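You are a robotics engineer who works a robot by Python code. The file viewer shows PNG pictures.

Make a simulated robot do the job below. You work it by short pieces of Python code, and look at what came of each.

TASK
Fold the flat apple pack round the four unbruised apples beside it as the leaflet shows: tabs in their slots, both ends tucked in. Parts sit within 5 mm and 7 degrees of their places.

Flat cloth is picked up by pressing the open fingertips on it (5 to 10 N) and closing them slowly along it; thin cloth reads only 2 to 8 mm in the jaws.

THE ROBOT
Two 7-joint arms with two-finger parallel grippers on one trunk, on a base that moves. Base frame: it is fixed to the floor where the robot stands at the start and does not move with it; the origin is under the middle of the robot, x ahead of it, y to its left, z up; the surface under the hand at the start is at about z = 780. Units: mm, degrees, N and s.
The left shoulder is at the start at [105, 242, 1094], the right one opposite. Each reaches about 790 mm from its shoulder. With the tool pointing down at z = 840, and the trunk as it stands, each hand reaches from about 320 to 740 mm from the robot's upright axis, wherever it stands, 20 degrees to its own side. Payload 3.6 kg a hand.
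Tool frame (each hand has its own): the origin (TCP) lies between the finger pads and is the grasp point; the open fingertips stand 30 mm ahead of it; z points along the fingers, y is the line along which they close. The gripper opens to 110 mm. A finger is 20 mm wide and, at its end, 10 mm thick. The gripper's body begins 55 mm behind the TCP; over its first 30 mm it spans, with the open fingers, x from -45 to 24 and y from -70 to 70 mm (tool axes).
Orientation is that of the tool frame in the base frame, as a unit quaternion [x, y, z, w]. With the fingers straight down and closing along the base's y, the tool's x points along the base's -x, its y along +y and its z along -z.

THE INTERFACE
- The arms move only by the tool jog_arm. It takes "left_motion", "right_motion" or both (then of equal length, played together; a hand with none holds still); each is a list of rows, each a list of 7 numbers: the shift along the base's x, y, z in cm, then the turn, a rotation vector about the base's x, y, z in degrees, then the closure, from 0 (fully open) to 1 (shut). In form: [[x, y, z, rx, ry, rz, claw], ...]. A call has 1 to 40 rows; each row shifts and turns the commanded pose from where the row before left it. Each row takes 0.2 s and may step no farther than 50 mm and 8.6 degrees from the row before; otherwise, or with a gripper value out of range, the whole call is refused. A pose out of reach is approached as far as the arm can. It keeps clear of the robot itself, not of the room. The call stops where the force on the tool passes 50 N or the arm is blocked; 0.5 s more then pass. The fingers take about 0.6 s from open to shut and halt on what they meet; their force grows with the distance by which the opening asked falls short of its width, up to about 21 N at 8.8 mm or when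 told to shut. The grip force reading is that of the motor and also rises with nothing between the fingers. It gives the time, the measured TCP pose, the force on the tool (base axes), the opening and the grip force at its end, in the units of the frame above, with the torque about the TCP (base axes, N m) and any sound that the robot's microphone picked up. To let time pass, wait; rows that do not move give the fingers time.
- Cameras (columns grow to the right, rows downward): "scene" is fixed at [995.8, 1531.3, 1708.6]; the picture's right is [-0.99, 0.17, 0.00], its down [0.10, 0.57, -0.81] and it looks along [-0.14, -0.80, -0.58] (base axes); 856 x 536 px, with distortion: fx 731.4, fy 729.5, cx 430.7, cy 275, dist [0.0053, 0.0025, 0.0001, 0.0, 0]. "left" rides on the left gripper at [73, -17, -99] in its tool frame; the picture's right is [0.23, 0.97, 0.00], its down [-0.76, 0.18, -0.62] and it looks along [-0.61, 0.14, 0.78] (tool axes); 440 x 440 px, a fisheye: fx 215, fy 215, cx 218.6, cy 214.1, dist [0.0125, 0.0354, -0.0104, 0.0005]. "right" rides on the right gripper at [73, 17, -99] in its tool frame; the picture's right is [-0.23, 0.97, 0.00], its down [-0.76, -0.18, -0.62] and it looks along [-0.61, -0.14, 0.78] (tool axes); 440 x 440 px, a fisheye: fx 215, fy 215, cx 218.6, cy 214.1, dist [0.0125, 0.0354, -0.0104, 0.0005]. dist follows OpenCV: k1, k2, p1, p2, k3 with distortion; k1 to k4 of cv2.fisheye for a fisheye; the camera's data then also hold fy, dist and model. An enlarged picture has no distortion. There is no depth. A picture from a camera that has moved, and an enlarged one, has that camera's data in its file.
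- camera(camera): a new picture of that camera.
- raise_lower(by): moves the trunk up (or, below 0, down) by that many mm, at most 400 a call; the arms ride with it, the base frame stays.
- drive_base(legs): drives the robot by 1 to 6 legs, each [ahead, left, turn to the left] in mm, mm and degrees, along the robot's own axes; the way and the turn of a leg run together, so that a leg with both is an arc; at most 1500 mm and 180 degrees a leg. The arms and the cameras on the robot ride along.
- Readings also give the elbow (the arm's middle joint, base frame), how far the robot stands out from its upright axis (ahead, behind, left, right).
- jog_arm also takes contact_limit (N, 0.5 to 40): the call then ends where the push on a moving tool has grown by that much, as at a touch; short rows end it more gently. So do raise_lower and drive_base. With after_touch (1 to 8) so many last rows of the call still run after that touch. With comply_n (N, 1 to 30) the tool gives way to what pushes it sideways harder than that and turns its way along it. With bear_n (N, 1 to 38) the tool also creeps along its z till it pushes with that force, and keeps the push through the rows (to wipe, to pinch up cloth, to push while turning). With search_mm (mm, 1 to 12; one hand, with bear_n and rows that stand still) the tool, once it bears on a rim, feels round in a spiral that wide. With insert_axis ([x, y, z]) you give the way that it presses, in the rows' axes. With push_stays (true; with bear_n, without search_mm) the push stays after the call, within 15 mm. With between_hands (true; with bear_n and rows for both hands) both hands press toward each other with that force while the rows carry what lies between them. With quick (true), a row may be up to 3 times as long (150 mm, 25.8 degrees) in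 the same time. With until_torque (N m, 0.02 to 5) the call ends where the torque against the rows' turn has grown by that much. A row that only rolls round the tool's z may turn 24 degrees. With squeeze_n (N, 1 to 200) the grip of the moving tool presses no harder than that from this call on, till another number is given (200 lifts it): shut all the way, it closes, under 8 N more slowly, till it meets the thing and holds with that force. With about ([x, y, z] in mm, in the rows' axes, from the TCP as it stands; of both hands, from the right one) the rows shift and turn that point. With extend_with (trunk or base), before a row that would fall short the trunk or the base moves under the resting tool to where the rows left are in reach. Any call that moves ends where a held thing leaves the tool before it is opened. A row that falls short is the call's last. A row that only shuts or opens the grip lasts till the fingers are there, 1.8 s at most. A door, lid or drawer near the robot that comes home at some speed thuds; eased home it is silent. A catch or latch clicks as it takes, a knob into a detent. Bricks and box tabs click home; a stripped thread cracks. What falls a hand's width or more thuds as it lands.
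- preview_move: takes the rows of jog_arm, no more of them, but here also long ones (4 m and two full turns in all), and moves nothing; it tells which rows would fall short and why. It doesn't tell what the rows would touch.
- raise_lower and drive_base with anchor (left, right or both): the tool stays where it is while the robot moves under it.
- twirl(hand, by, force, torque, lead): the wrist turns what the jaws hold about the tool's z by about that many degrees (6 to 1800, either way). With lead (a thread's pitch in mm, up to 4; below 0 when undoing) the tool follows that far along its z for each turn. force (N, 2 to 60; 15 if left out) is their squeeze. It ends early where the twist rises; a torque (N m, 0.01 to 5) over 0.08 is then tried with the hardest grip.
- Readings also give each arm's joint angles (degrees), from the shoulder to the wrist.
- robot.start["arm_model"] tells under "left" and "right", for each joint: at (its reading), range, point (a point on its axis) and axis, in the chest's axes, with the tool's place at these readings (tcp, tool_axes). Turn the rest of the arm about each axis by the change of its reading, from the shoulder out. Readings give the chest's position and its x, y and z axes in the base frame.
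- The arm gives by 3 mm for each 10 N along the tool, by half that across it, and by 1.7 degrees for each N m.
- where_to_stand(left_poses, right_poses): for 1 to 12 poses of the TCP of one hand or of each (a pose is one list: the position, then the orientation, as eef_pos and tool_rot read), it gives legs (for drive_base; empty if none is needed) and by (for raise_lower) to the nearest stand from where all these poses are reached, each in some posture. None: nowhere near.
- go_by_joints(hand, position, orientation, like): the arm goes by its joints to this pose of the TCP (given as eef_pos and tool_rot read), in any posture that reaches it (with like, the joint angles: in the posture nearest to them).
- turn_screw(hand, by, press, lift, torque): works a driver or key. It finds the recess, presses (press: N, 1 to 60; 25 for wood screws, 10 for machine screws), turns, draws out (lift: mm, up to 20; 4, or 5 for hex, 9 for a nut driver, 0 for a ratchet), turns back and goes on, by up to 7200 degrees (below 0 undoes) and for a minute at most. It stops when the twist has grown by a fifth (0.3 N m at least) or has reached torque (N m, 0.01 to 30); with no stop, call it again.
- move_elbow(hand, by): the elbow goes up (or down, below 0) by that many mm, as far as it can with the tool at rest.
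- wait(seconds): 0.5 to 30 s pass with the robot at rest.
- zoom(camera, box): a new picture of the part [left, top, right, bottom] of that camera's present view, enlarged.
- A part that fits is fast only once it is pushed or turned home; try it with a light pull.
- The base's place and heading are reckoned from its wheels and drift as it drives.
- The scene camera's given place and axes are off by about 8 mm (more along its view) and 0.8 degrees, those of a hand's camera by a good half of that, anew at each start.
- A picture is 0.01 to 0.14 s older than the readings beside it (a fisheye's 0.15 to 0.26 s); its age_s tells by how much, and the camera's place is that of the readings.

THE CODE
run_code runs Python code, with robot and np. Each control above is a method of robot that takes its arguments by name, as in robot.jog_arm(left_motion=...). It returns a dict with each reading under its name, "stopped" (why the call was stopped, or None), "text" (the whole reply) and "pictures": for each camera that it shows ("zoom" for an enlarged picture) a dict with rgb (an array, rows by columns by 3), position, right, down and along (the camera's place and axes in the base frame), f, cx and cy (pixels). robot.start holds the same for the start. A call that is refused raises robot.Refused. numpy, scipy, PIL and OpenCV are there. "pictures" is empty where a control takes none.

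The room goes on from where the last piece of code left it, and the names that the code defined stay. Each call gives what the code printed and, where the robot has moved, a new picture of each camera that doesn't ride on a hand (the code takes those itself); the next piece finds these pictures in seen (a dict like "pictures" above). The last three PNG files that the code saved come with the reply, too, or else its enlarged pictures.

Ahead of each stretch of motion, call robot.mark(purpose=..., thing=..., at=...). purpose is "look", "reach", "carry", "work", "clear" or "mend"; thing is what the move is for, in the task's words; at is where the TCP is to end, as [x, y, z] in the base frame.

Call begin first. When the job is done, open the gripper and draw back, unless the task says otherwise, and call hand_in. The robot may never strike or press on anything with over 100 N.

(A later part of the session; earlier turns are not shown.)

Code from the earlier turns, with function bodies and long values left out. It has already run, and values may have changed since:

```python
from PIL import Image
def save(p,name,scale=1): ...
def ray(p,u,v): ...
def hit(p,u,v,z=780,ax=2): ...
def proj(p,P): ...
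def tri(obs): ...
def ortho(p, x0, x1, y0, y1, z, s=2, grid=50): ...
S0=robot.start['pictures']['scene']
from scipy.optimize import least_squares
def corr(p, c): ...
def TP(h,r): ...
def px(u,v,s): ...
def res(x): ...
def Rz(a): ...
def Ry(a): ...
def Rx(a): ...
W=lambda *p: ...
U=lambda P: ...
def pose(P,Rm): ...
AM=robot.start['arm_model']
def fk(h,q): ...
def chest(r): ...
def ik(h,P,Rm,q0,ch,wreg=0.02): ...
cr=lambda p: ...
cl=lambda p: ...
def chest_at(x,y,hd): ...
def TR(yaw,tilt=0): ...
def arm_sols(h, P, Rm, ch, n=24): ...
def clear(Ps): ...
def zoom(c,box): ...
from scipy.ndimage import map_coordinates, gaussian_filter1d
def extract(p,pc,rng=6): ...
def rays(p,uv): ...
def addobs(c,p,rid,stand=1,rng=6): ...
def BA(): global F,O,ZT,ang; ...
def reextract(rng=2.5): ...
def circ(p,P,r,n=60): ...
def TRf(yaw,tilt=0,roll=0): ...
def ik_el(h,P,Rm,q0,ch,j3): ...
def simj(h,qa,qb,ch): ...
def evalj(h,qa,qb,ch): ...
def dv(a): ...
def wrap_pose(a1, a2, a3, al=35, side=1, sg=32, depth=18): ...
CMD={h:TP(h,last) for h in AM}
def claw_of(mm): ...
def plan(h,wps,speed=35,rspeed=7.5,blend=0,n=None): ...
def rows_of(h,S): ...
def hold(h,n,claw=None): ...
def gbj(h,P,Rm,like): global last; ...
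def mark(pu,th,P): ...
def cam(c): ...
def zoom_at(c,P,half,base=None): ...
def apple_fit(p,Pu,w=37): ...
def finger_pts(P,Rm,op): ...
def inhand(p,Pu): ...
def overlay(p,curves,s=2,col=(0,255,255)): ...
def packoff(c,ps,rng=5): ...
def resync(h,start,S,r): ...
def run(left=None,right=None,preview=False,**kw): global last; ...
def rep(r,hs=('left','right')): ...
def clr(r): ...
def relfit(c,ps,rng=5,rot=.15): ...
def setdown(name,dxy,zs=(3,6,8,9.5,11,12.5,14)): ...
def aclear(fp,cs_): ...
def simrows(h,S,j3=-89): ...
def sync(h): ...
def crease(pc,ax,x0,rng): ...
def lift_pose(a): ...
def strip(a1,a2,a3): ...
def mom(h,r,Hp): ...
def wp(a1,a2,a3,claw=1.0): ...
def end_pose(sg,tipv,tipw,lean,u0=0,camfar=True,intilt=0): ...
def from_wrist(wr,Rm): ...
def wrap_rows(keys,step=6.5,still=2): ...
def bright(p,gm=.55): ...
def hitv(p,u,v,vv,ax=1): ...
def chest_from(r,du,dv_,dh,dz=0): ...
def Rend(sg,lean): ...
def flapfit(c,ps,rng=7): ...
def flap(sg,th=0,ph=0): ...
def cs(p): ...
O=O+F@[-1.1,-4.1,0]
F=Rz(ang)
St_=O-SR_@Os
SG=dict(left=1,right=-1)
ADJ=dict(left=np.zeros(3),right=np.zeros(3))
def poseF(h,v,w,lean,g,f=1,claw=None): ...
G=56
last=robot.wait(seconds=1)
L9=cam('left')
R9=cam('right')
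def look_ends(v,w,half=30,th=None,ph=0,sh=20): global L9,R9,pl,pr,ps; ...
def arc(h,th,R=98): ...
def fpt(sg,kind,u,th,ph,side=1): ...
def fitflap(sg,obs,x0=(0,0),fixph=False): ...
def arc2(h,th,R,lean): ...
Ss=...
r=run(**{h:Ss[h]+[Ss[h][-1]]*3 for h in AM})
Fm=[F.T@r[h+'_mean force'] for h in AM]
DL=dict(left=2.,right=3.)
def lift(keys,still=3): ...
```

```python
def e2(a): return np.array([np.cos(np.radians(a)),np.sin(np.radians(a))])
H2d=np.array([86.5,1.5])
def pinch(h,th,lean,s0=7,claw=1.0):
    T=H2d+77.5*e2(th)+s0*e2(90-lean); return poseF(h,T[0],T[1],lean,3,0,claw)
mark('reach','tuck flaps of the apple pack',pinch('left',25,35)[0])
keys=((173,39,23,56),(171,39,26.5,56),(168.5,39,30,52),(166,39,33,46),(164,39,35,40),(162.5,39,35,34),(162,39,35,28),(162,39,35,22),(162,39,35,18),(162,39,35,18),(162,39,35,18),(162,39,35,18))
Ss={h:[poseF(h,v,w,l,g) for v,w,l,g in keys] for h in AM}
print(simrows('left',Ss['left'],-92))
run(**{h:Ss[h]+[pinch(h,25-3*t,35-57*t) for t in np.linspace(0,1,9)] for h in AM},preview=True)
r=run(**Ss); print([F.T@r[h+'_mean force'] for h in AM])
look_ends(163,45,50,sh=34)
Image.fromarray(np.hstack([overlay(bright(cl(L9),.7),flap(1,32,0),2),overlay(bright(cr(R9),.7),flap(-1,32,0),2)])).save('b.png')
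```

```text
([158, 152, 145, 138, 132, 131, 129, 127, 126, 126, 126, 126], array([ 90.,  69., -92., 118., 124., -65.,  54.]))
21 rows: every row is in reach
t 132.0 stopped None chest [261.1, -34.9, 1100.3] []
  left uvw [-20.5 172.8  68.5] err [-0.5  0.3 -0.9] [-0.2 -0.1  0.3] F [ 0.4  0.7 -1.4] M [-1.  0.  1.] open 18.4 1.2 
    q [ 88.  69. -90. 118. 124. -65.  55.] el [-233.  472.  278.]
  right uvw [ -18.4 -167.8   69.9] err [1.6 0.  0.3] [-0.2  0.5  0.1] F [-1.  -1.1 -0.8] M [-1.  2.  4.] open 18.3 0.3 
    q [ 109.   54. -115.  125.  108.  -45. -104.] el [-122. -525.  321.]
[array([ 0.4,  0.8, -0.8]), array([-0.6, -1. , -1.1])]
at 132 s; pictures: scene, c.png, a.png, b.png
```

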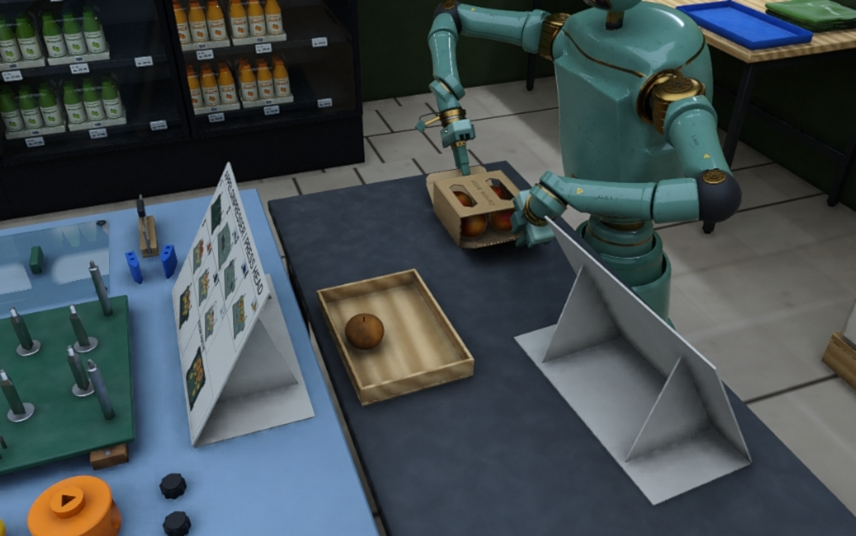

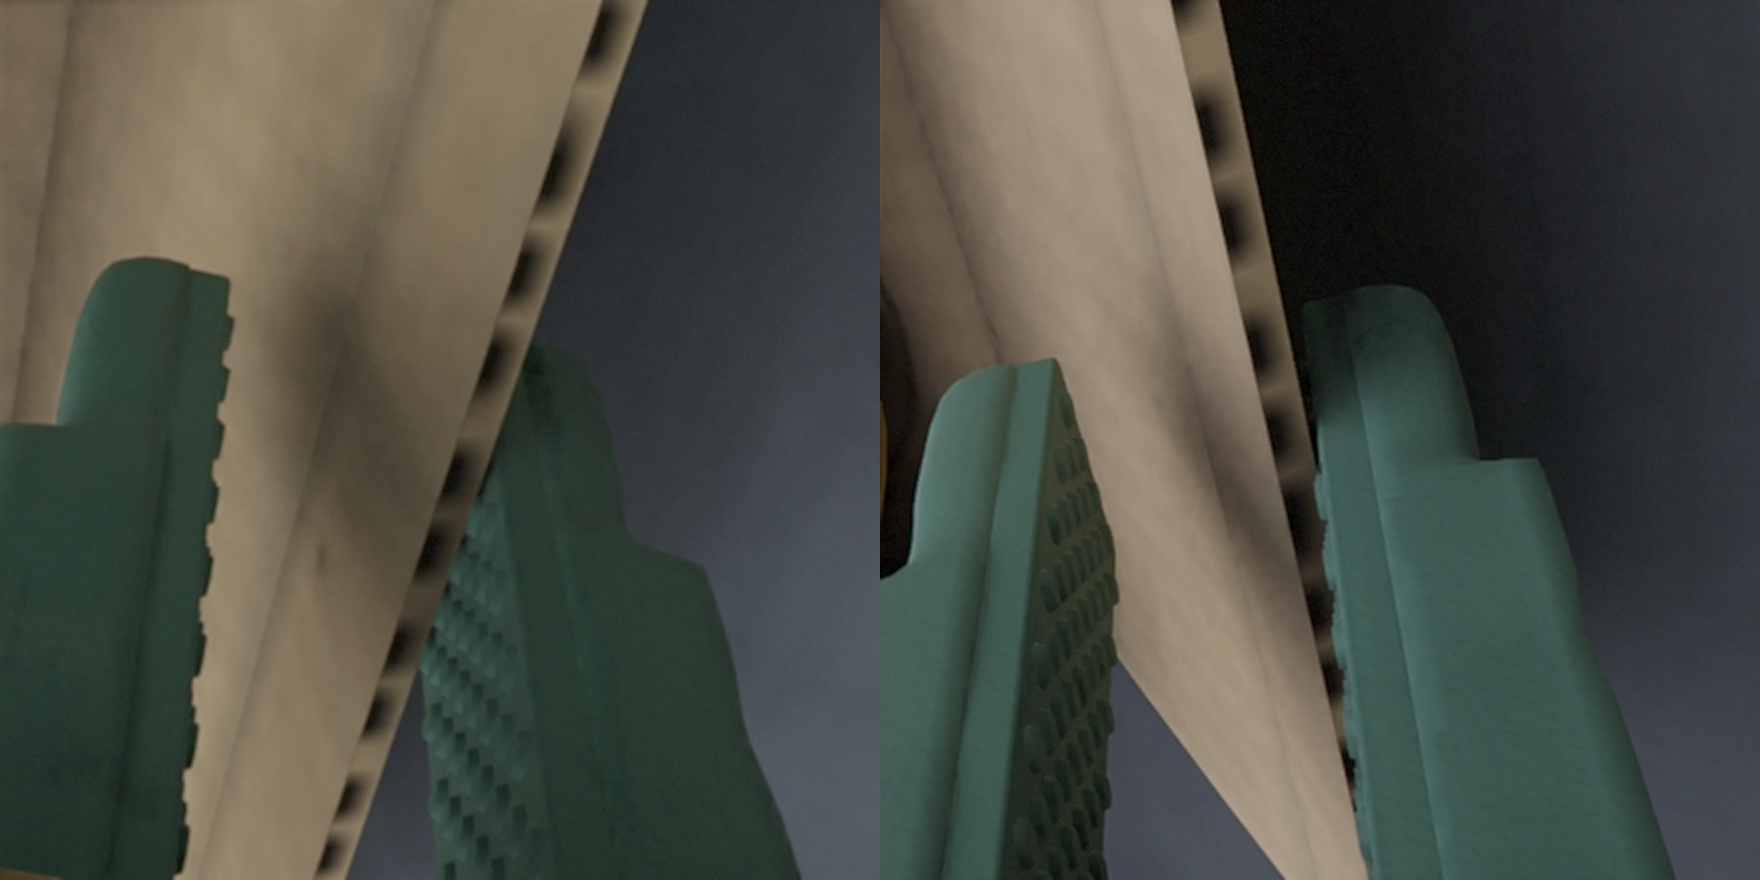

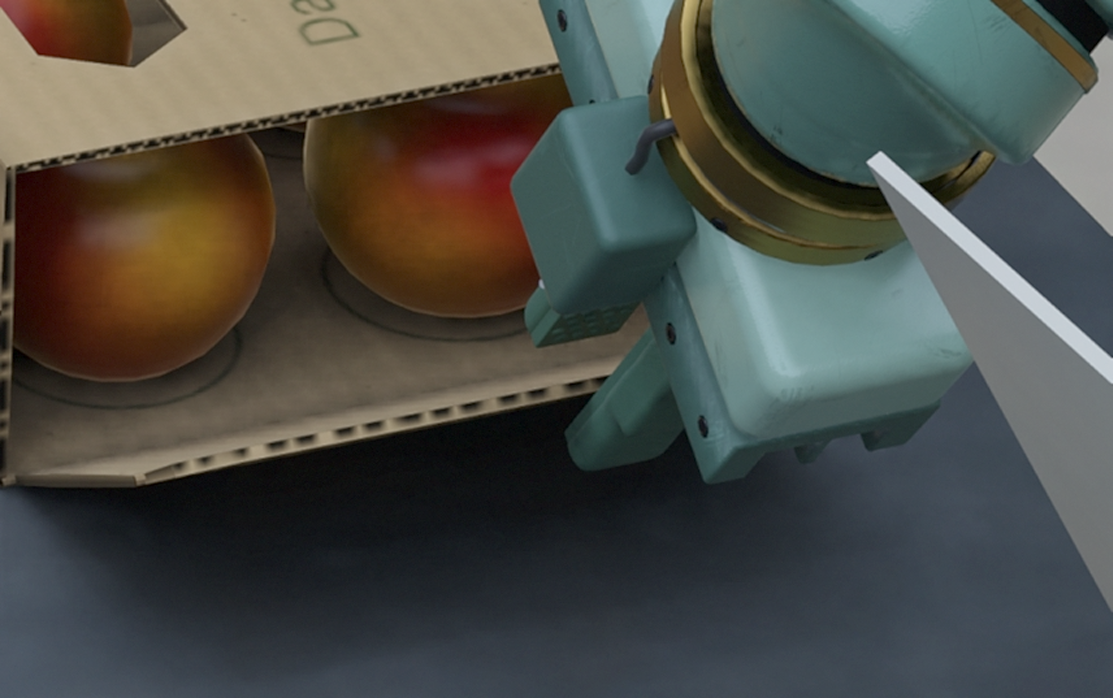

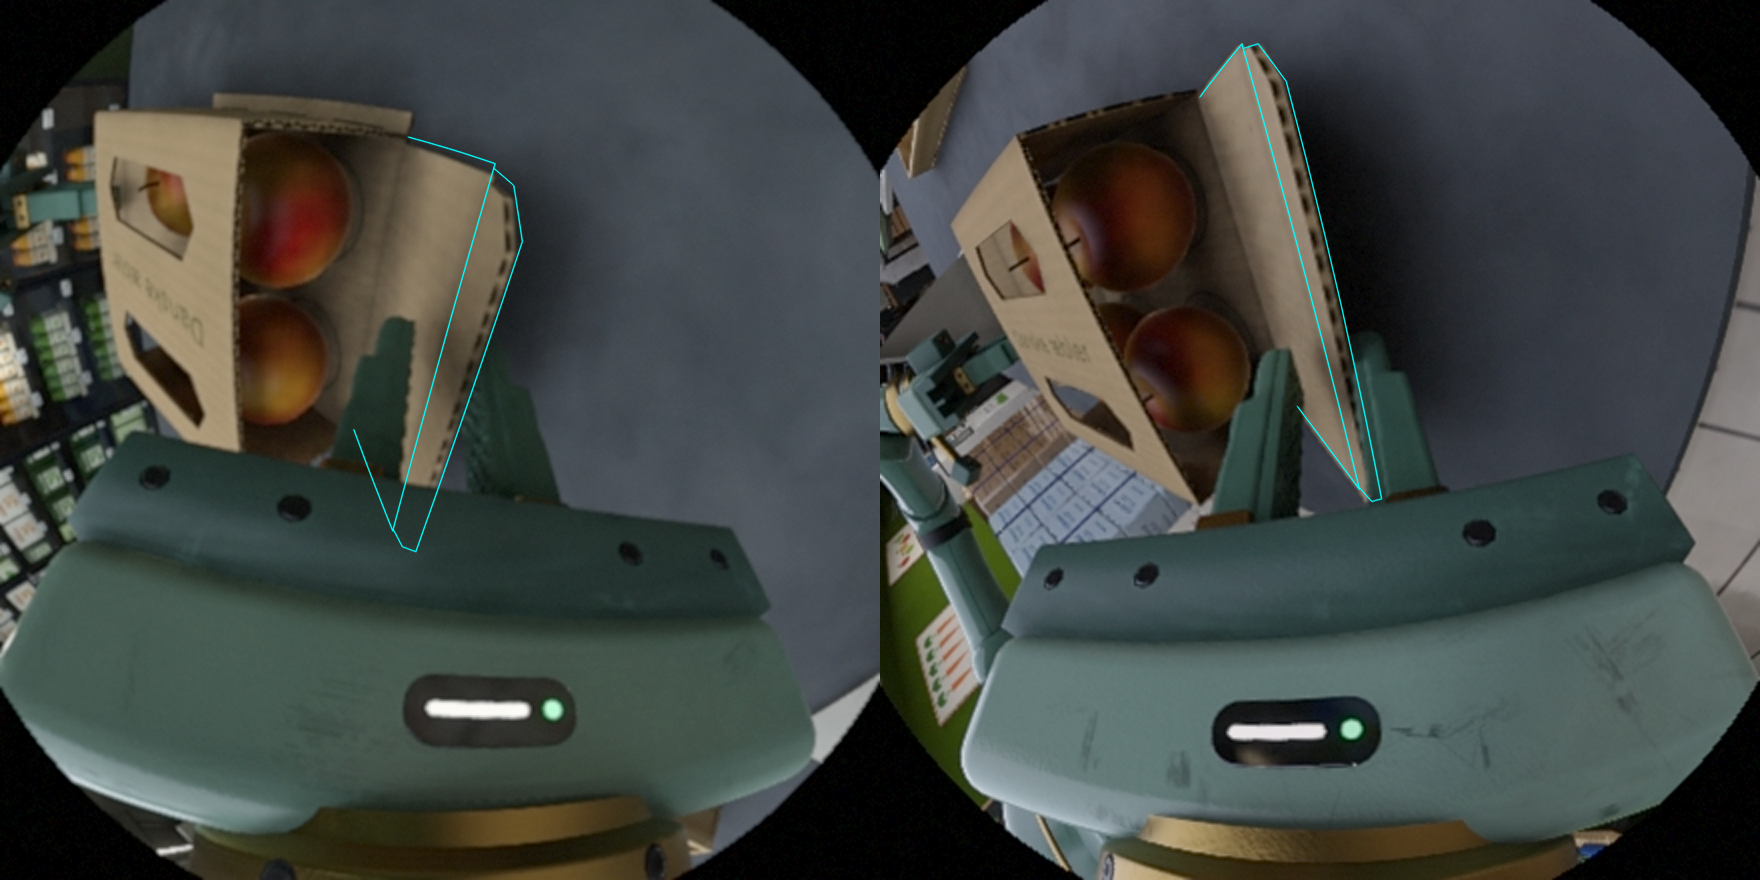

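```python
def boxfit(obs):
    def f(x):
        o=[]
        for p,P,uv in obs: o+=list(np.cross(ray(p,*uv),W(Rz(x[3])@np.array(P,float)+x[:3])-p['position'])/.4)
        return np.array(o+[x[0]/4,x[1]/4,x[2]/1.5,x[3]/.4])
    s=least_squares(f,np.zeros(4))
    with np.printoptions(precision=2): print('box offset',s.x,'cost',round(s.cost,1))
    return s.x
WT=83.05
BE=[]  # top face edges: a,b,direction toward the board
for uc in (46.1,-46.1):
    hexa=[(uc+17.7,-45.8),(uc+17.7,45.8),(uc,57.7),(uc-17.7,45.8),(uc-17.7,-45.8),(uc,-57.7)]
    for i in range(6):
        a=np.array([*hexa[i],WT]);b=np.array([*hexa[(i+1)%6],WT]); d=(b-a)/np.linalg.norm(b-a); BE.append((a,b,np.array([d[1],-d[0],0])))
for s_ in (1,-1):
    BE.append((np.array([-85,s_*86.5,WT]),np.array([85,s_*86.5,WT]),np.array([0,-s_,0.])))
    BE.append((np.array([s_*88.1,-84,WT]),np.array([s_*88.1,84,WT]),np.array([-s_,0,0.])))
def autobox(p,x0=(0,0,0,0),rng=4):
    red=p['rgb'][...,0].astype(float); grn=p['rgb'][...,1].astype(float); H_,W_=red.shape; x=np.array(x0,float)
    for rg in (rng,2):
        ts=np.arange(-rg-1.5,rg+1.51,.1); E=[]
        for a,b,n in BE:
            L=np.linalg.norm(b-a)
            for t in np.linspace(.15,.85,max(2,int(L/10))):
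                P=a+(b-a)*t; Q=(P+ts[:,None]*n)@Rz(x[3]).T+x[:3]; Pw=O+Q@F.T
                if (Pw[0]-p['position'])@p['along']<5: continue
                uv=proj(p,Pw)
                if uv.min()<1 or uv[:,0].max()>W_-2 or uv[:,1].max()>H_-2: continue
                pr=map_coordinates(red,[uv[:,1],uv[:,0]],order=1); pg=map_coordinates(grn,[uv[:,1],uv[:,0]],order=1); hi=pr[-10:].mean(); lo=pr[:-10].min()
                if hi<70 or lo>.65*hi or (pg>1.4*pr+4).mean()>.05: continue
                i=np.where(pr<(hi+lo)/2)[0][-1]
                if i<len(ts)-8: E.append((P,(b-a)/L,F.T@ray(p,*uv[i])))
        o=U(p['position'])
        def f(x):
            R_=Rz(x[3]); out=[]
            for P,d,r_ in E:
                m=np.cross(R_@d,r_); out.append((R_@P+x[:3]-o)@m/np.linalg.norm(m))
            return np.array(out+[x[0]*.05,x[1]*.05,x[2]*.2,x[3]*.5])
        s=least_squares(f,x,loss='cauchy',f_scale=.5); x=s.x
    with np.printoptions(precision=2): print('box',x,len(E),int((abs(s.fun[:-4])<.6).sum()))
    return x
pf=cl(L9); boxfit([(pf,(-97.3,86.5,3),px(412,111,2)),(pf,(-97.3,-86.5,3),px(214,93,2)),(pf,(-88,86.5,83),px(244,119,2)),(pf,(-88,-86.5,83),px(96,112,2))]); autobox(pf)
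pf=cr(R9); boxfit([(pf,(88,-86.5,83),px(1015-880,135,2)),(pf,(88,86.5,83),px(951-880,222,2)),(pf,(88,-86.5,1.5),px(1198-880,90,2))]); autobox(pf)
pl=zoom_at('left',W(0,50,70),80,L9); pr=zoom_at('right',W(0,-50,70),80,R9); autobox(cl(pl)); autobox(cr(pr)); ps=zoom_at('scene',W(0,0,60),45,S0); autobox(cs(ps))
```

```text
box offset [ 3.38  0.31 -0.37 -0.03] cost 14.0
box [ 4.3  -1.41 -0.42 -0.25] 91 90
box offset [ 0.07  2.63 -1.94 -0.47] cost 6.0
box [-0.25  3.58 -1.6  -0.11] 82 77
box [ 4.3  -0.67 -0.15 -0.28] 90 90
box [-0.29  2.95 -1.42 -0.06] 102 90
box [-1.15 -5.09 -2.59 -0.02] 87 75
at 132 s; pictures: 298_zoom.png, 299_zoom.png, 300_zoom.png
```

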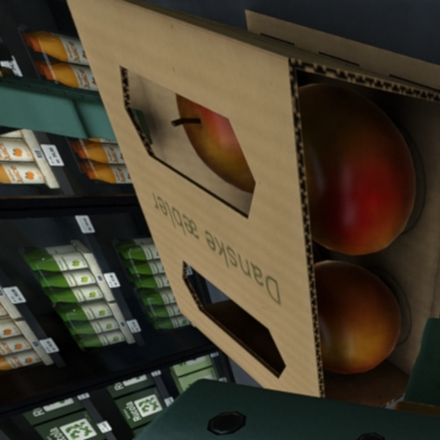

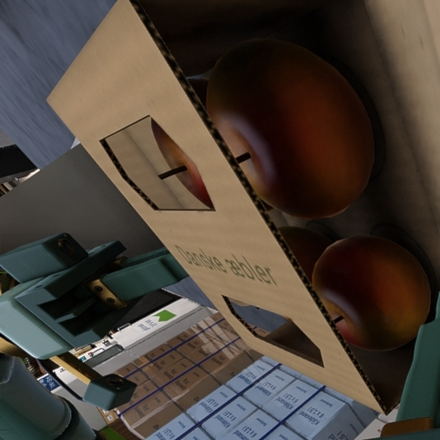

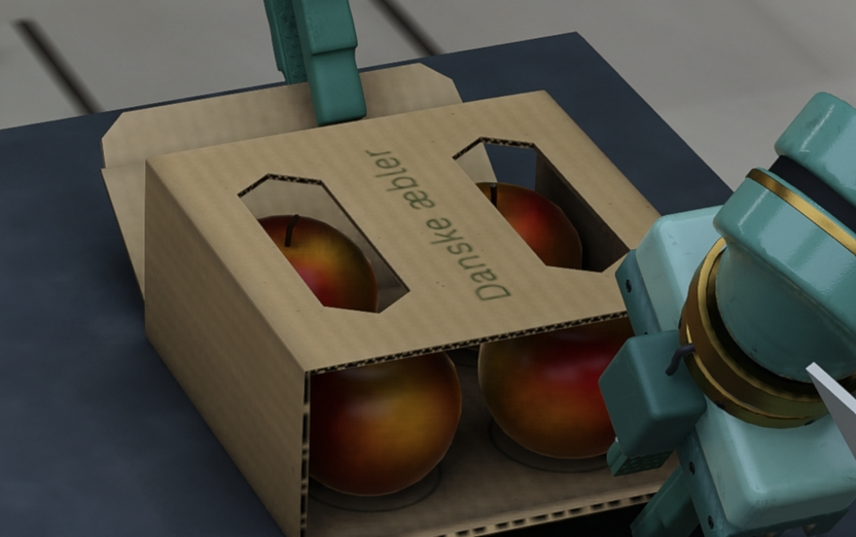

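```python
ADJ['left']=np.array([0,-.8,.6]); ADJ['right']=np.array([0,3.,-.3])
mark('reach','tuck flaps of the apple pack',pinch('left',25,35,7.5)[0])
r=run(**{h:[poseF(h,162.2,39.4,35,13),poseF(h,162.2,39.4,35,8),pinch(h,25,35,7.5,claw_of(3)),pinch(h,25,35,7.5)] for h in AM},squeeze_n=200)
assert all(1<r[h+'_opening']<5 for h in AM)
mark('work','tuck flaps of the apple pack',pinch('left',22,-22,7.5)[0])
ts=[.04,.12,.22,.32,.42,.52,.62,.72,.82,.9,.96,1,1,1,1]
Ss={h:[pinch(h,25-3*t,35-57*t,7.5) for t in ts] for h in AM}
if 'short' not in run(**Ss,preview=True):
    r=run(**Ss); print([F.T@r[h+'_mean force'] for h in AM])
def look2(th,ph,thr=None,phr=None,tgt=(0,110,50)):
    global L9,R9,ps
    L9=cam('left'); R9=cam('right'); thr=th if thr is None else thr; phr=ph if phr is None else phr
    sh=lambda cv,h:[np.array(c_)+ADJ[h]+[3 if h=='left' else 0,0,0] for c_ in cv]
    Image.fromarray(np.hstack([overlay(bright(cl(L9),.7),sh(flap(1,th,ph),'left'),2),overlay(bright(cr(R9),.7),sh(flap(-1,thr,phr),'right'),2)])).save('b.png')
    ps=zoom_at('scene',W(0,0,50),52,S0); Image.fromarray(overlay(bright(cs(ps),.8),flap(1,th,ph)+flap(-1,thr,phr),1.7)).save('a.png')
look2(22,90)
```

```text
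t 138.0 stopped None chest [261.2, -34.9, 1100.3] []
  left uvw [-20.4 175.8  65.9] err [-0.4 -1.6  0.4] [-0.4 -0.3  0.1] F [ 0.2 -2.6 -0.1] M [-12.   2.  -8.] open 4.5 4.7 
    q [ 87.  70. -90. 118. 124. -65.  53.] el [-233.  469.  277.]
  right uvw [ -20.2 -175.3   65.6] err [-0.2 -0.1  1. ] [0.3 0.5 0. ] F [-0.1  2.4 -0.2] M [15. -5. -3.] open 4.9 5.1 
    q [ 108.   56. -115.  125.  108.  -45. -106.] el [-127. -533.  318.]
15 rows: every row is in reach
t 141.1 stopped None chest [260.9, -34.9, 1099.9] []
  left uvw [-19.3 145.   67. ] err [0.7 1.5 1.1] [ 0.3 -0.2 -0.1] F [-1.4  4.5  2.6] M [10. 10. -3.] open 2.0 21.3 
    q [ 114.   31. -116.  118.  121. -110.  119.] el [-79. 338. 352.]
  right uvw [ -19.9 -143.4   66.2] err [ 0.1 -2.   1.2] [ 0.1  0.5 -0.5] F [-0.  -4.9  2.1] M [ -8.  24. -14.] open 2.2 21.0 
    q [ 127.    6. -129.  109.  131.  -85.  -64.] el [ -39. -296.  422.]
[array([-1.8,  4.8,  2. ]), array([-0.2, -5.1,  1.9])]
at 141 s; pictures: scene, b.png, a.png
```

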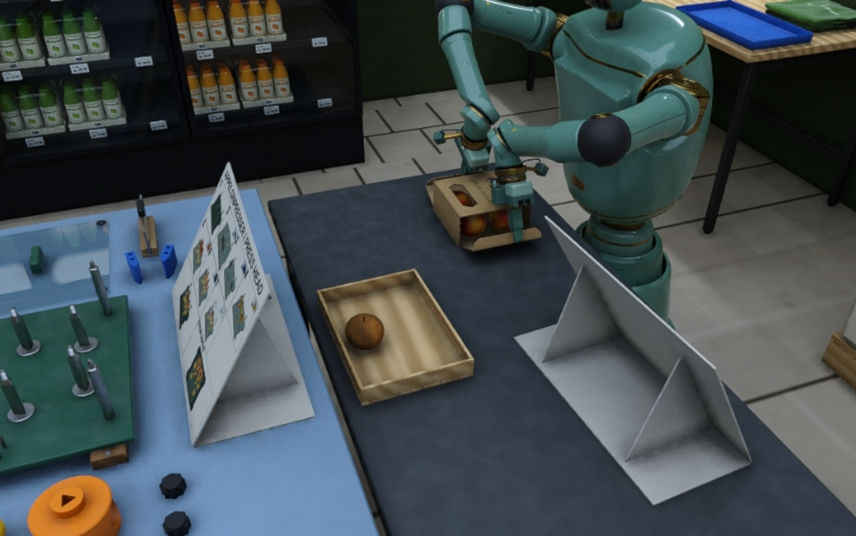

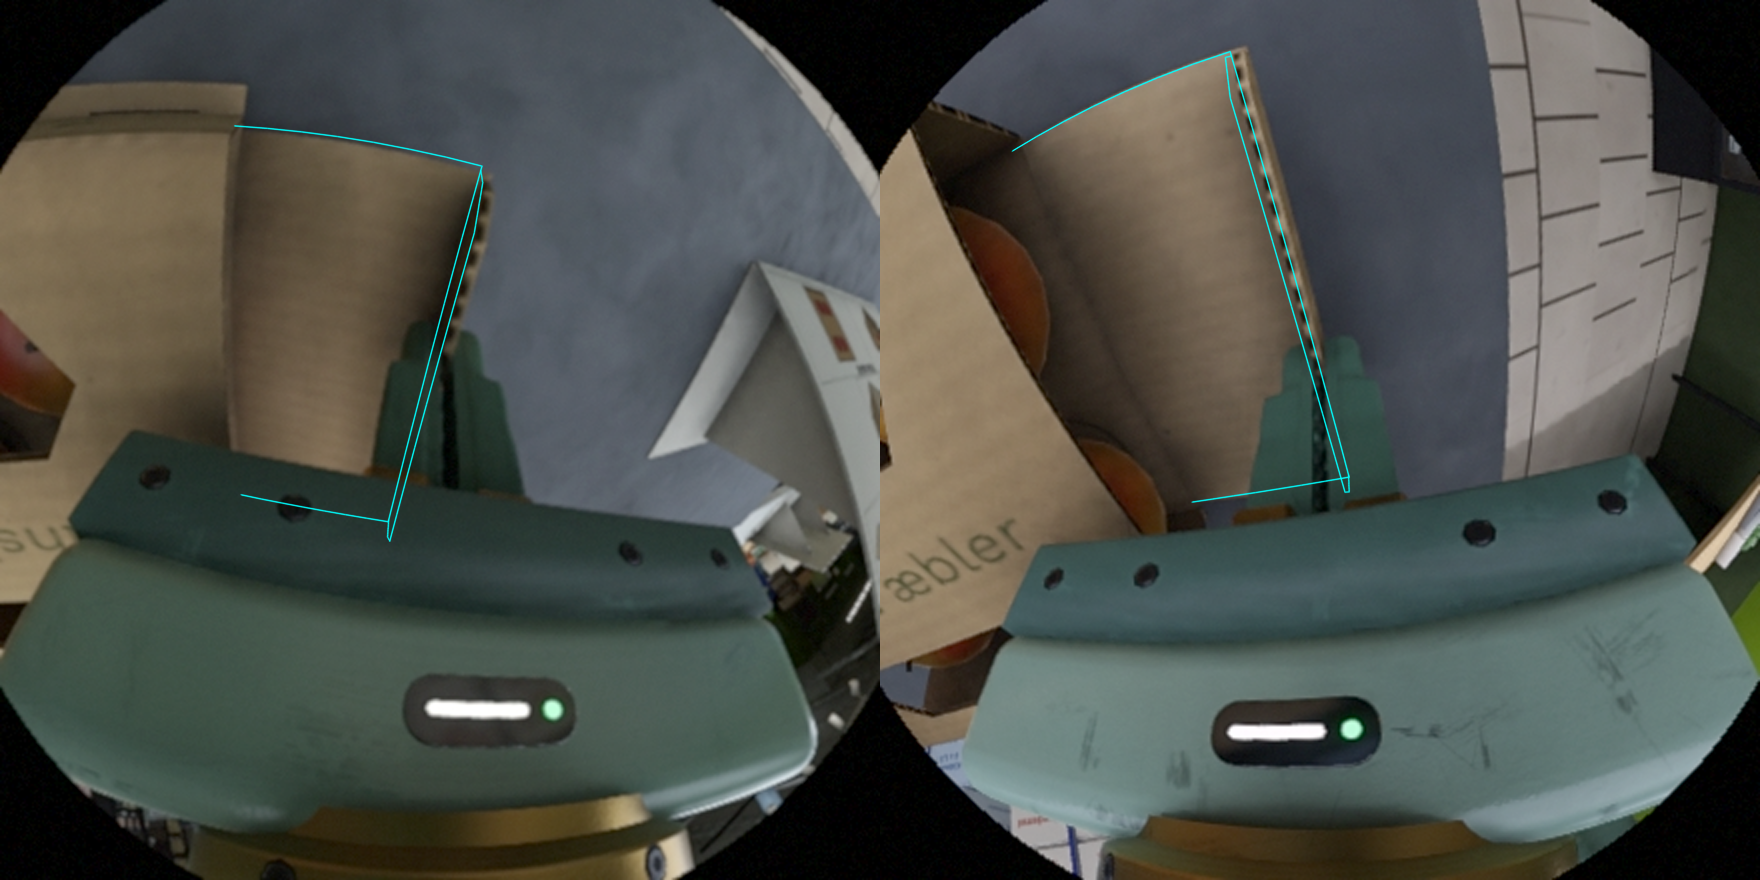

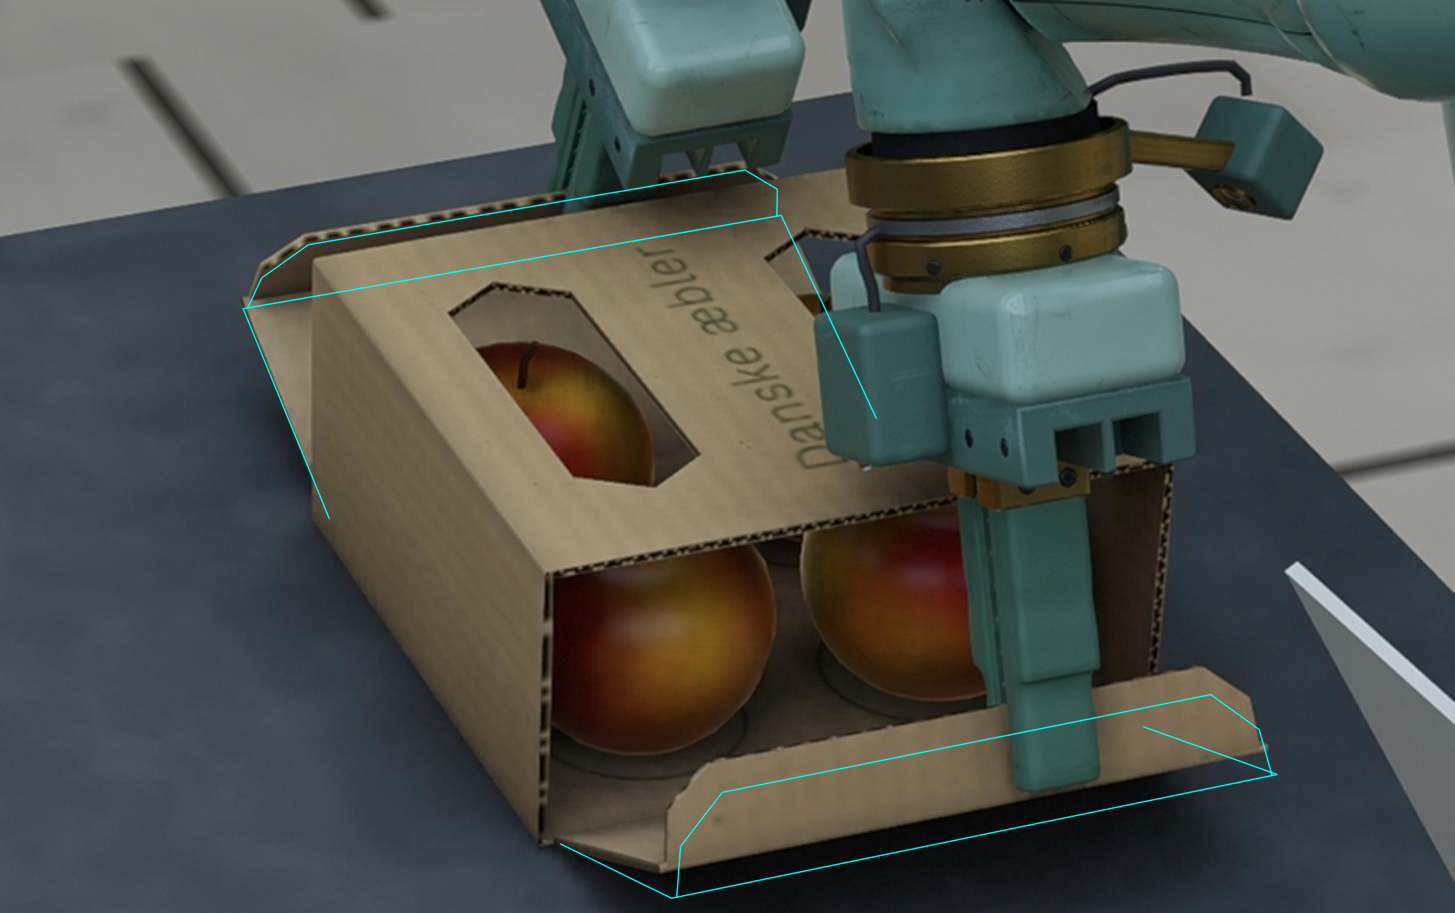

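```python
mark('work','end flaps of the apple pack',pinch('left',35,-18,7.5)[0])
Ss={h:[pinch(h,22+13*t,-22+4*t,7.5) for t in (.1,.3,.55,.8,.95,1)]+[pinch(h,35,-18,7.5,claw_of(g)) for g in (10,22,22,22,22)] for h in AM}
if 'short' not in run(**Ss,preview=True):
    r=run(**Ss); print([F.T@r[h+'_mean force'] for h in AM])
look2(26,78)
pl=zoom_at('left',W(-70,135,35),55,L9); pr=zoom_at('right',W(70,-135,35),55,R9)
Image.fromarray(np.hstack([overlay(bright(cl(pl),.7),[],2),overlay(bright(cr(pr),.7),[],2)])).save('c.png')
```

```text
11 rows: every row is in reach
t 143.8 stopped None chest [261.2, -34.9, 1100.1] []
  left uvw [-19.  137.1  82.5] err [ 1.  -0.5  0.3] [-0.1 -0.3 -0.1] F [-0.5  1.6  0.1] M [ 2. -2.  1.] open 22.4 0.2 
    q [ 114.   33. -113.  120.  121. -108.  117.] el [-87. 345. 360.]
  right uvw [ -18.6 -134.4   81.5] err [1.4 0.9 0.2] [ 0.2  0.1 -0.5] F [-0.  -1.4 -0.4] M [-3.  1. -1.] open 23.0 0.7 
    q [ 129.    8. -127.  111.  130.  -83.  -66.] el [ -45. -310.  434.]
[array([-0.2,  1.3, -0.2]), array([ 0.5, -1.4,  0.3])]
at 144 s; pictures: scene, b.png, a.png, c.png
```

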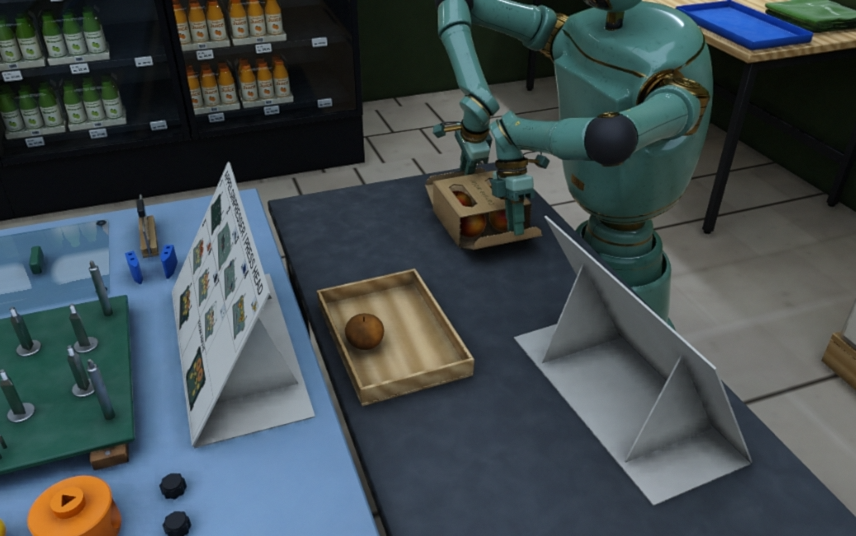

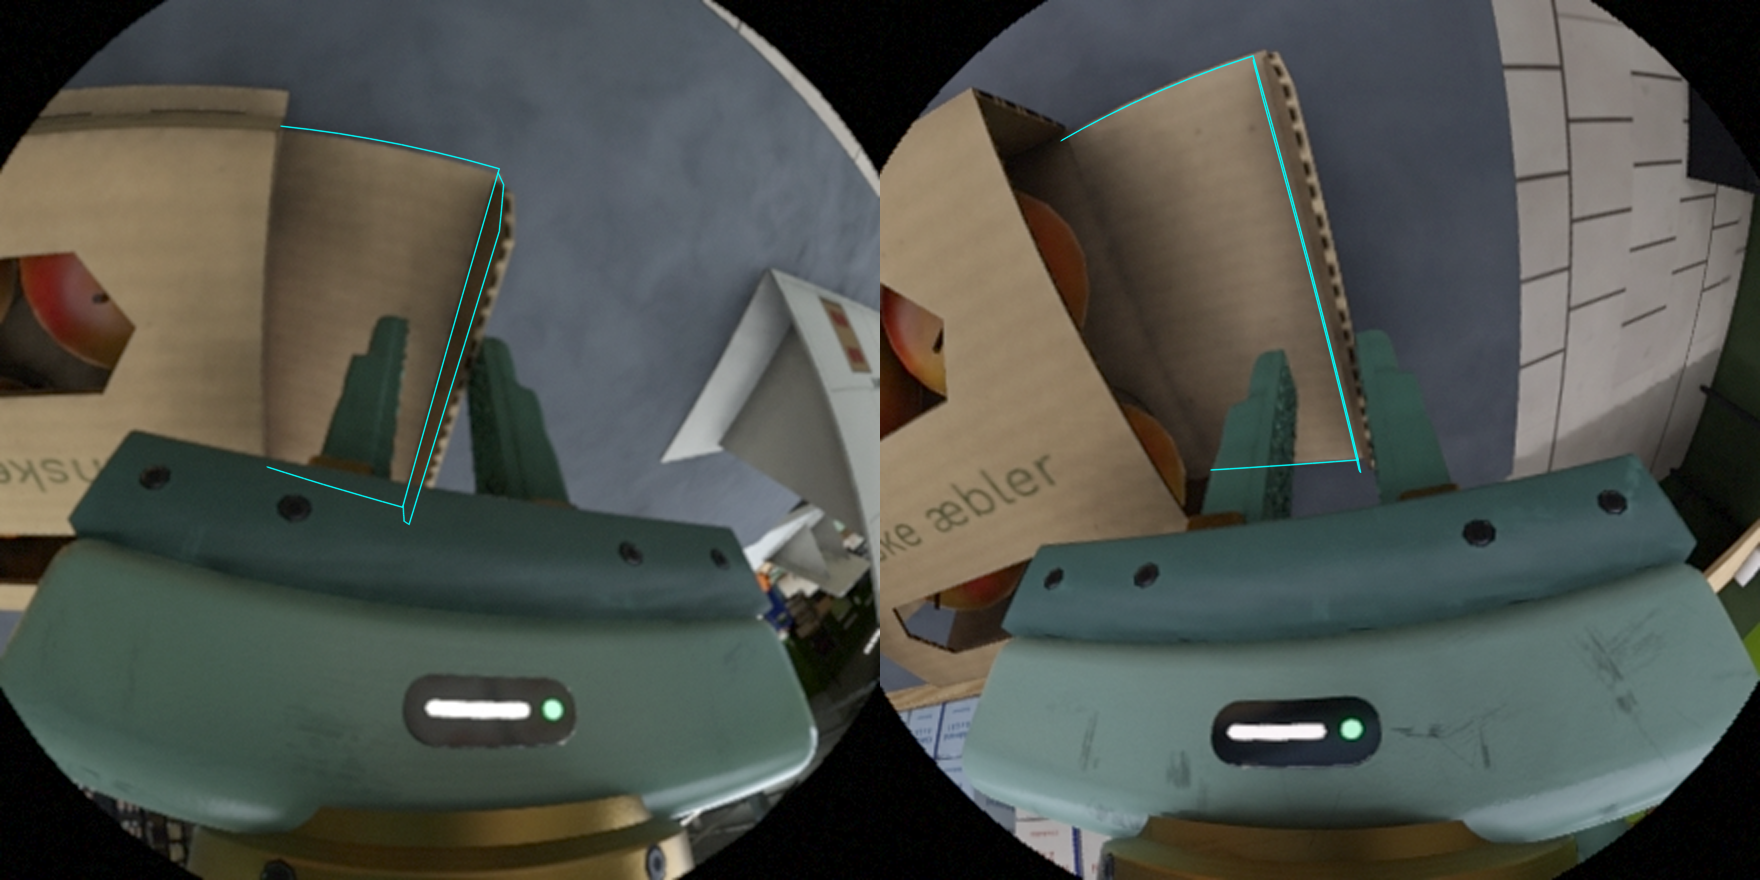

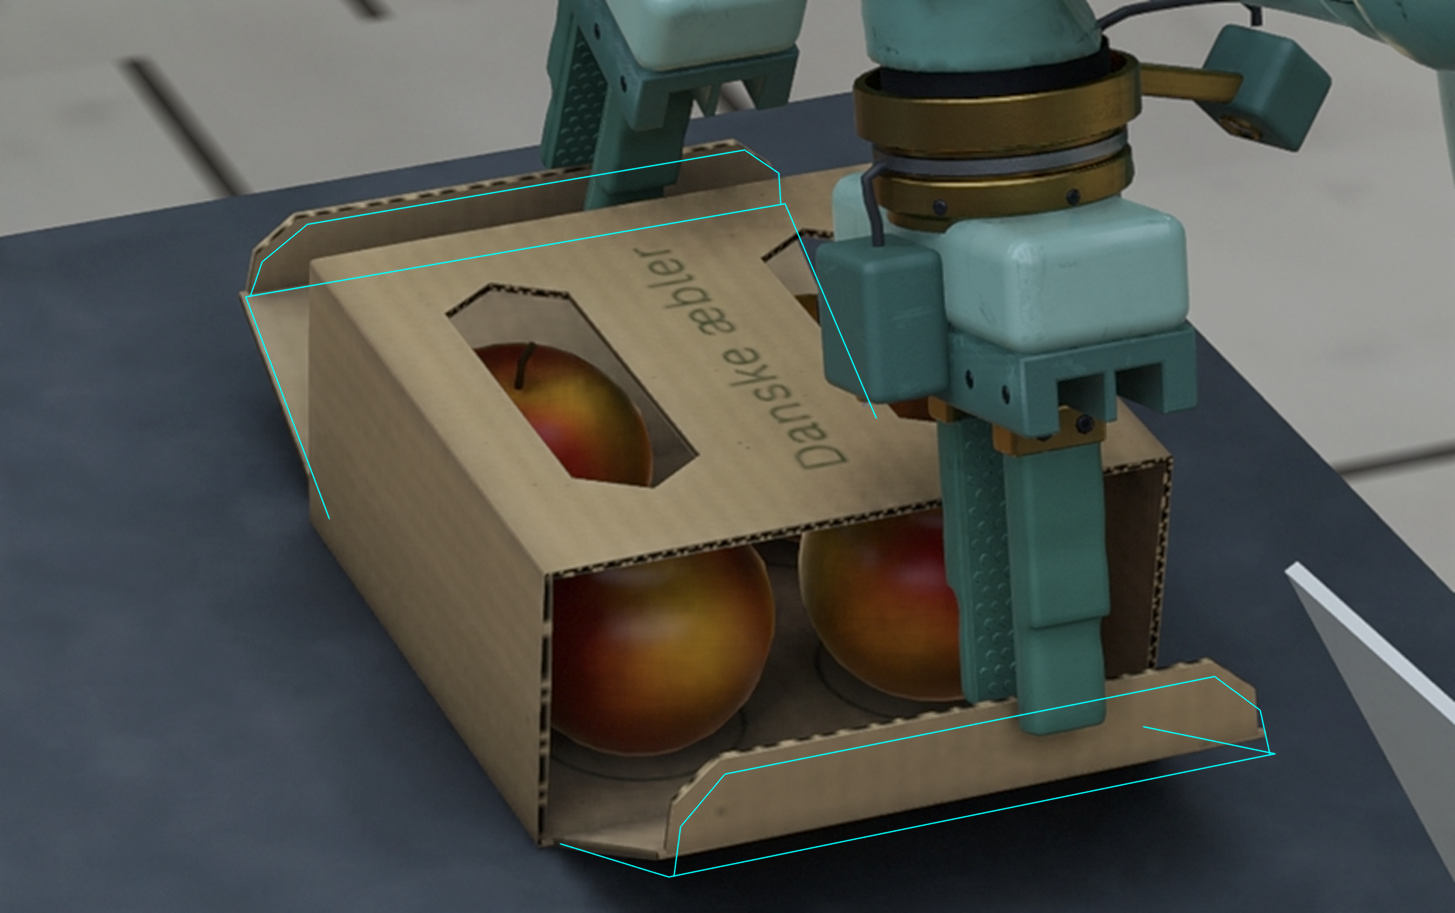

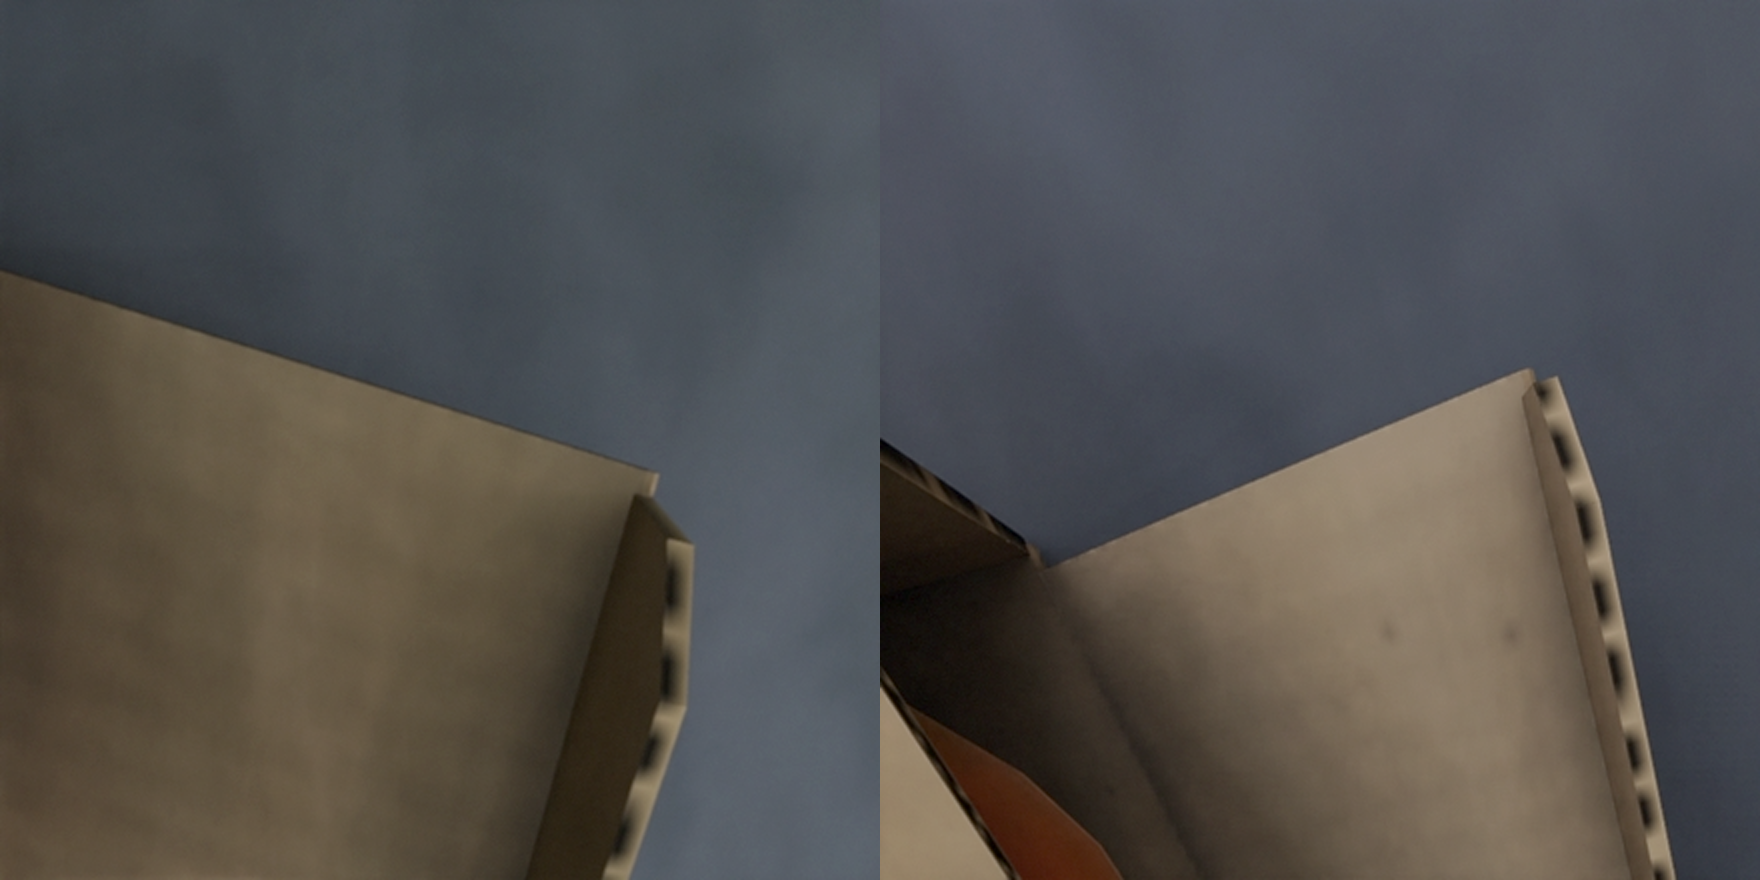

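```python
def fitflap2(sg,obs,x0,box):
    def f(x):
        o=[]
        for p,kind,u,uv,*sd in obs:
            P=Rz(box[3])@fpt(sg,kind,u,x[0],x[1],*sd)+box[:3]+x[2:5]; o+=list(np.cross(ray(p,*uv),W(P)-p['position'])/.4)
        return np.array(o+list(x[2:5]/.6))
    s=least_squares(f,[x0[0],x0[1],0,0,0])
    with np.printoptions(precision=1): print('th,ph',s.x,'cost',round(s.cost,1),'sd',np.sqrt(np.diag(np.linalg.inv(s.jac.T@s.jac)))[:2])
    return s.x
pc=cs(ps); bs=boxfit([(pc,(88,86.5,83),px(542,572,1.7)),(pc,(88,-86.5,83),px(310,261,1.7)),(pc,(-88,86.5,83),px(1172,454,1.7)),(pc,(88,86.5,1),px(538,845,1.7))])
fitflap2(1,[(pc,'knuckle',83.4,px(660,860,1.7),-1),(pc,'tip',67,px(718,758,1.7),-1),(pc,'tip',-67,px(1212,660,1.7),-1),(pc,'knuckle',-83.4,px(1265,738,1.7),-1)],(27,68),bs)
fitflap2(-1,[(pc,'knuckle',83.4,px(241,292,1.7),1),(pc,'tip',67,px(294,213,1.7),-1),(pc,'tip',-67,px(733,138,1.7),-1)],(27,68),bs)
bl=autobox(cl(L9),(3,-1,0,0)); br=autobox(cr(R9),(0,1,0,0))
fitflap2(1,[(cl(pl),'knuckle',-83.4,px(657,474,2),1),(cl(pl),'tip',-67,px(686,712,2),-1),(cl(pl),'mid',-79.5,px(694,545,2),-1)],(27,68),bl)
fitflap2(-1,[(cr(pr),'knuckle',83.4,px(1527-880,369,2),1),(cr(pr),'tip',67,px(1601-880,499,2),-1),(cr(pr),'mid',79.5,px(1558-880,376,2),-1)],(27,68),br)
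def tipnow(h,box,f=1):
    P,Rm=TP(h,last); g=last[h+'_opening']; sg=SG[h]; y=np.sign((F.T@Rm[:,1])[1]*sg)
    X=Rz(-box[3])@(U(P+Rm@[0,f*y*g/2,30])-box[:3]); return np.array([sg*X[1],X[2]])
print(tipnow('left',bl),tipnow('right',br))
def tuckpt(th,ph,s): return H2d+77.5*e2(th)+s*e2(th+ph)+1.5*e2(th+ph-90)
print([tuckpt(27,68,s) for s in (0,15,23.9)])
```

```text
box offset [ 0.28 -4.52 -1.59 -0.02] cost 6.4
th,ph [29.3 69.  -0.3  0.2  0.1] cost 2.1 sd [0.5 1.7]
th,ph [26.  70.1 -0.2  0.2 -0.1] cost 1.6 sd [0.8 1.8]
box [ 5.27 -0.37 -0.56 -0.39] 22 19
box [ 1.27 -0.23  0.54 -0.24] 29 29
th,ph [26.4 69.8 -0.9  0.7  0.3] cost 3.5 sd [2.3 2.2]
th,ph [23.7 72.8  0.4 -0.   0. ] cost 0.8 sd [1.8 2.2]
[157.1  58. ] [154.4  55.9]
[array([157. ,  36.8]), array([155.7,  51.8]), array([155. ,  60.6])]
at 144 s; pictures: none, as the robot has not moved
```

```python
def cmdtip(h,g,f=1):
    P,Rm=CMD[h]; sg=SG[h]; y=np.sign((F.T@Rm[:,1])[1]*sg); X=U(P+Rm@[0,f*y*g/2,30])-ADJ[h]; return np.array([sg*X[1],X[2]])
ADJ['left']=np.array([0,-.8,0.]); ADJ['right']=np.array([0,.8,0.])
st0=dict(left=(28.5,69,19.5),right=(25.5,71,20.5)); Ss={}
for h in AM:
    t0,p0,s_=st0[h]; d0=cmdtip(h,22)-tuckpt(t0,p0,s_); print(h,d0); S=[]
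    for t in (.04,.12,.22,.33,.44,.55,.66,.77,.87,.95,1,1,1,1):
        th_=t0+(58-t0)*t; ph_=p0+(93-p0)*min(1,1.3*t); T=tuckpt(th_,ph_,s_)+d0*(1-t)-1.6*min(1,2*t)*e2(th_+12)
        S.append(poseF(h,T[0],T[1],-18+46*t,22))
    Ss[h]=S
mark('work','end flaps of the apple pack',Ss['left'][-1][0])
if 'short' not in run(**Ss,preview=True):
    r=run(**Ss); print([F.T@r[h+'_mean force'] for h in AM])
St_=St_-F@[.3,-4.5,-1.6]+F@[1,-1,0]
look2(58,93)
```

```text
left [ 4.6 -0.9]
right [0.3 0.8]
14 rows: every row is in reach
t 146.7 stopped None chest [261.9, -36.2, 1098.1] []
  left uvw [-18.5 113.3 108.9] err [ 1.5 -0.9  0.8] [-0.  -0.1 -0.1] F [ 0.1  0.2 -0.4] M [-1.  1.  1.] open 22.5 0.0 
    q [ 97.  59. -90. 124. 119. -74.  79.] el [-179.  445.  292.]
  right uvw [ -18.4 -114.   107.4] err [ 1.6 -0.6 -1.2] [0.  0.4 0.3] F [ 1.1 -0.1 -0.6] M [-2. -3. -1.] open 22.3 0.1 
    q [ 117.   41. -112.  124.  109.  -53.  -85.] el [ -77. -473.  363.]
[array([ 0.1, -0.2, -0.1]), array([-0.2, -0.1, -0.1])]
at 147 s; pictures: scene, b.png, a.png
```

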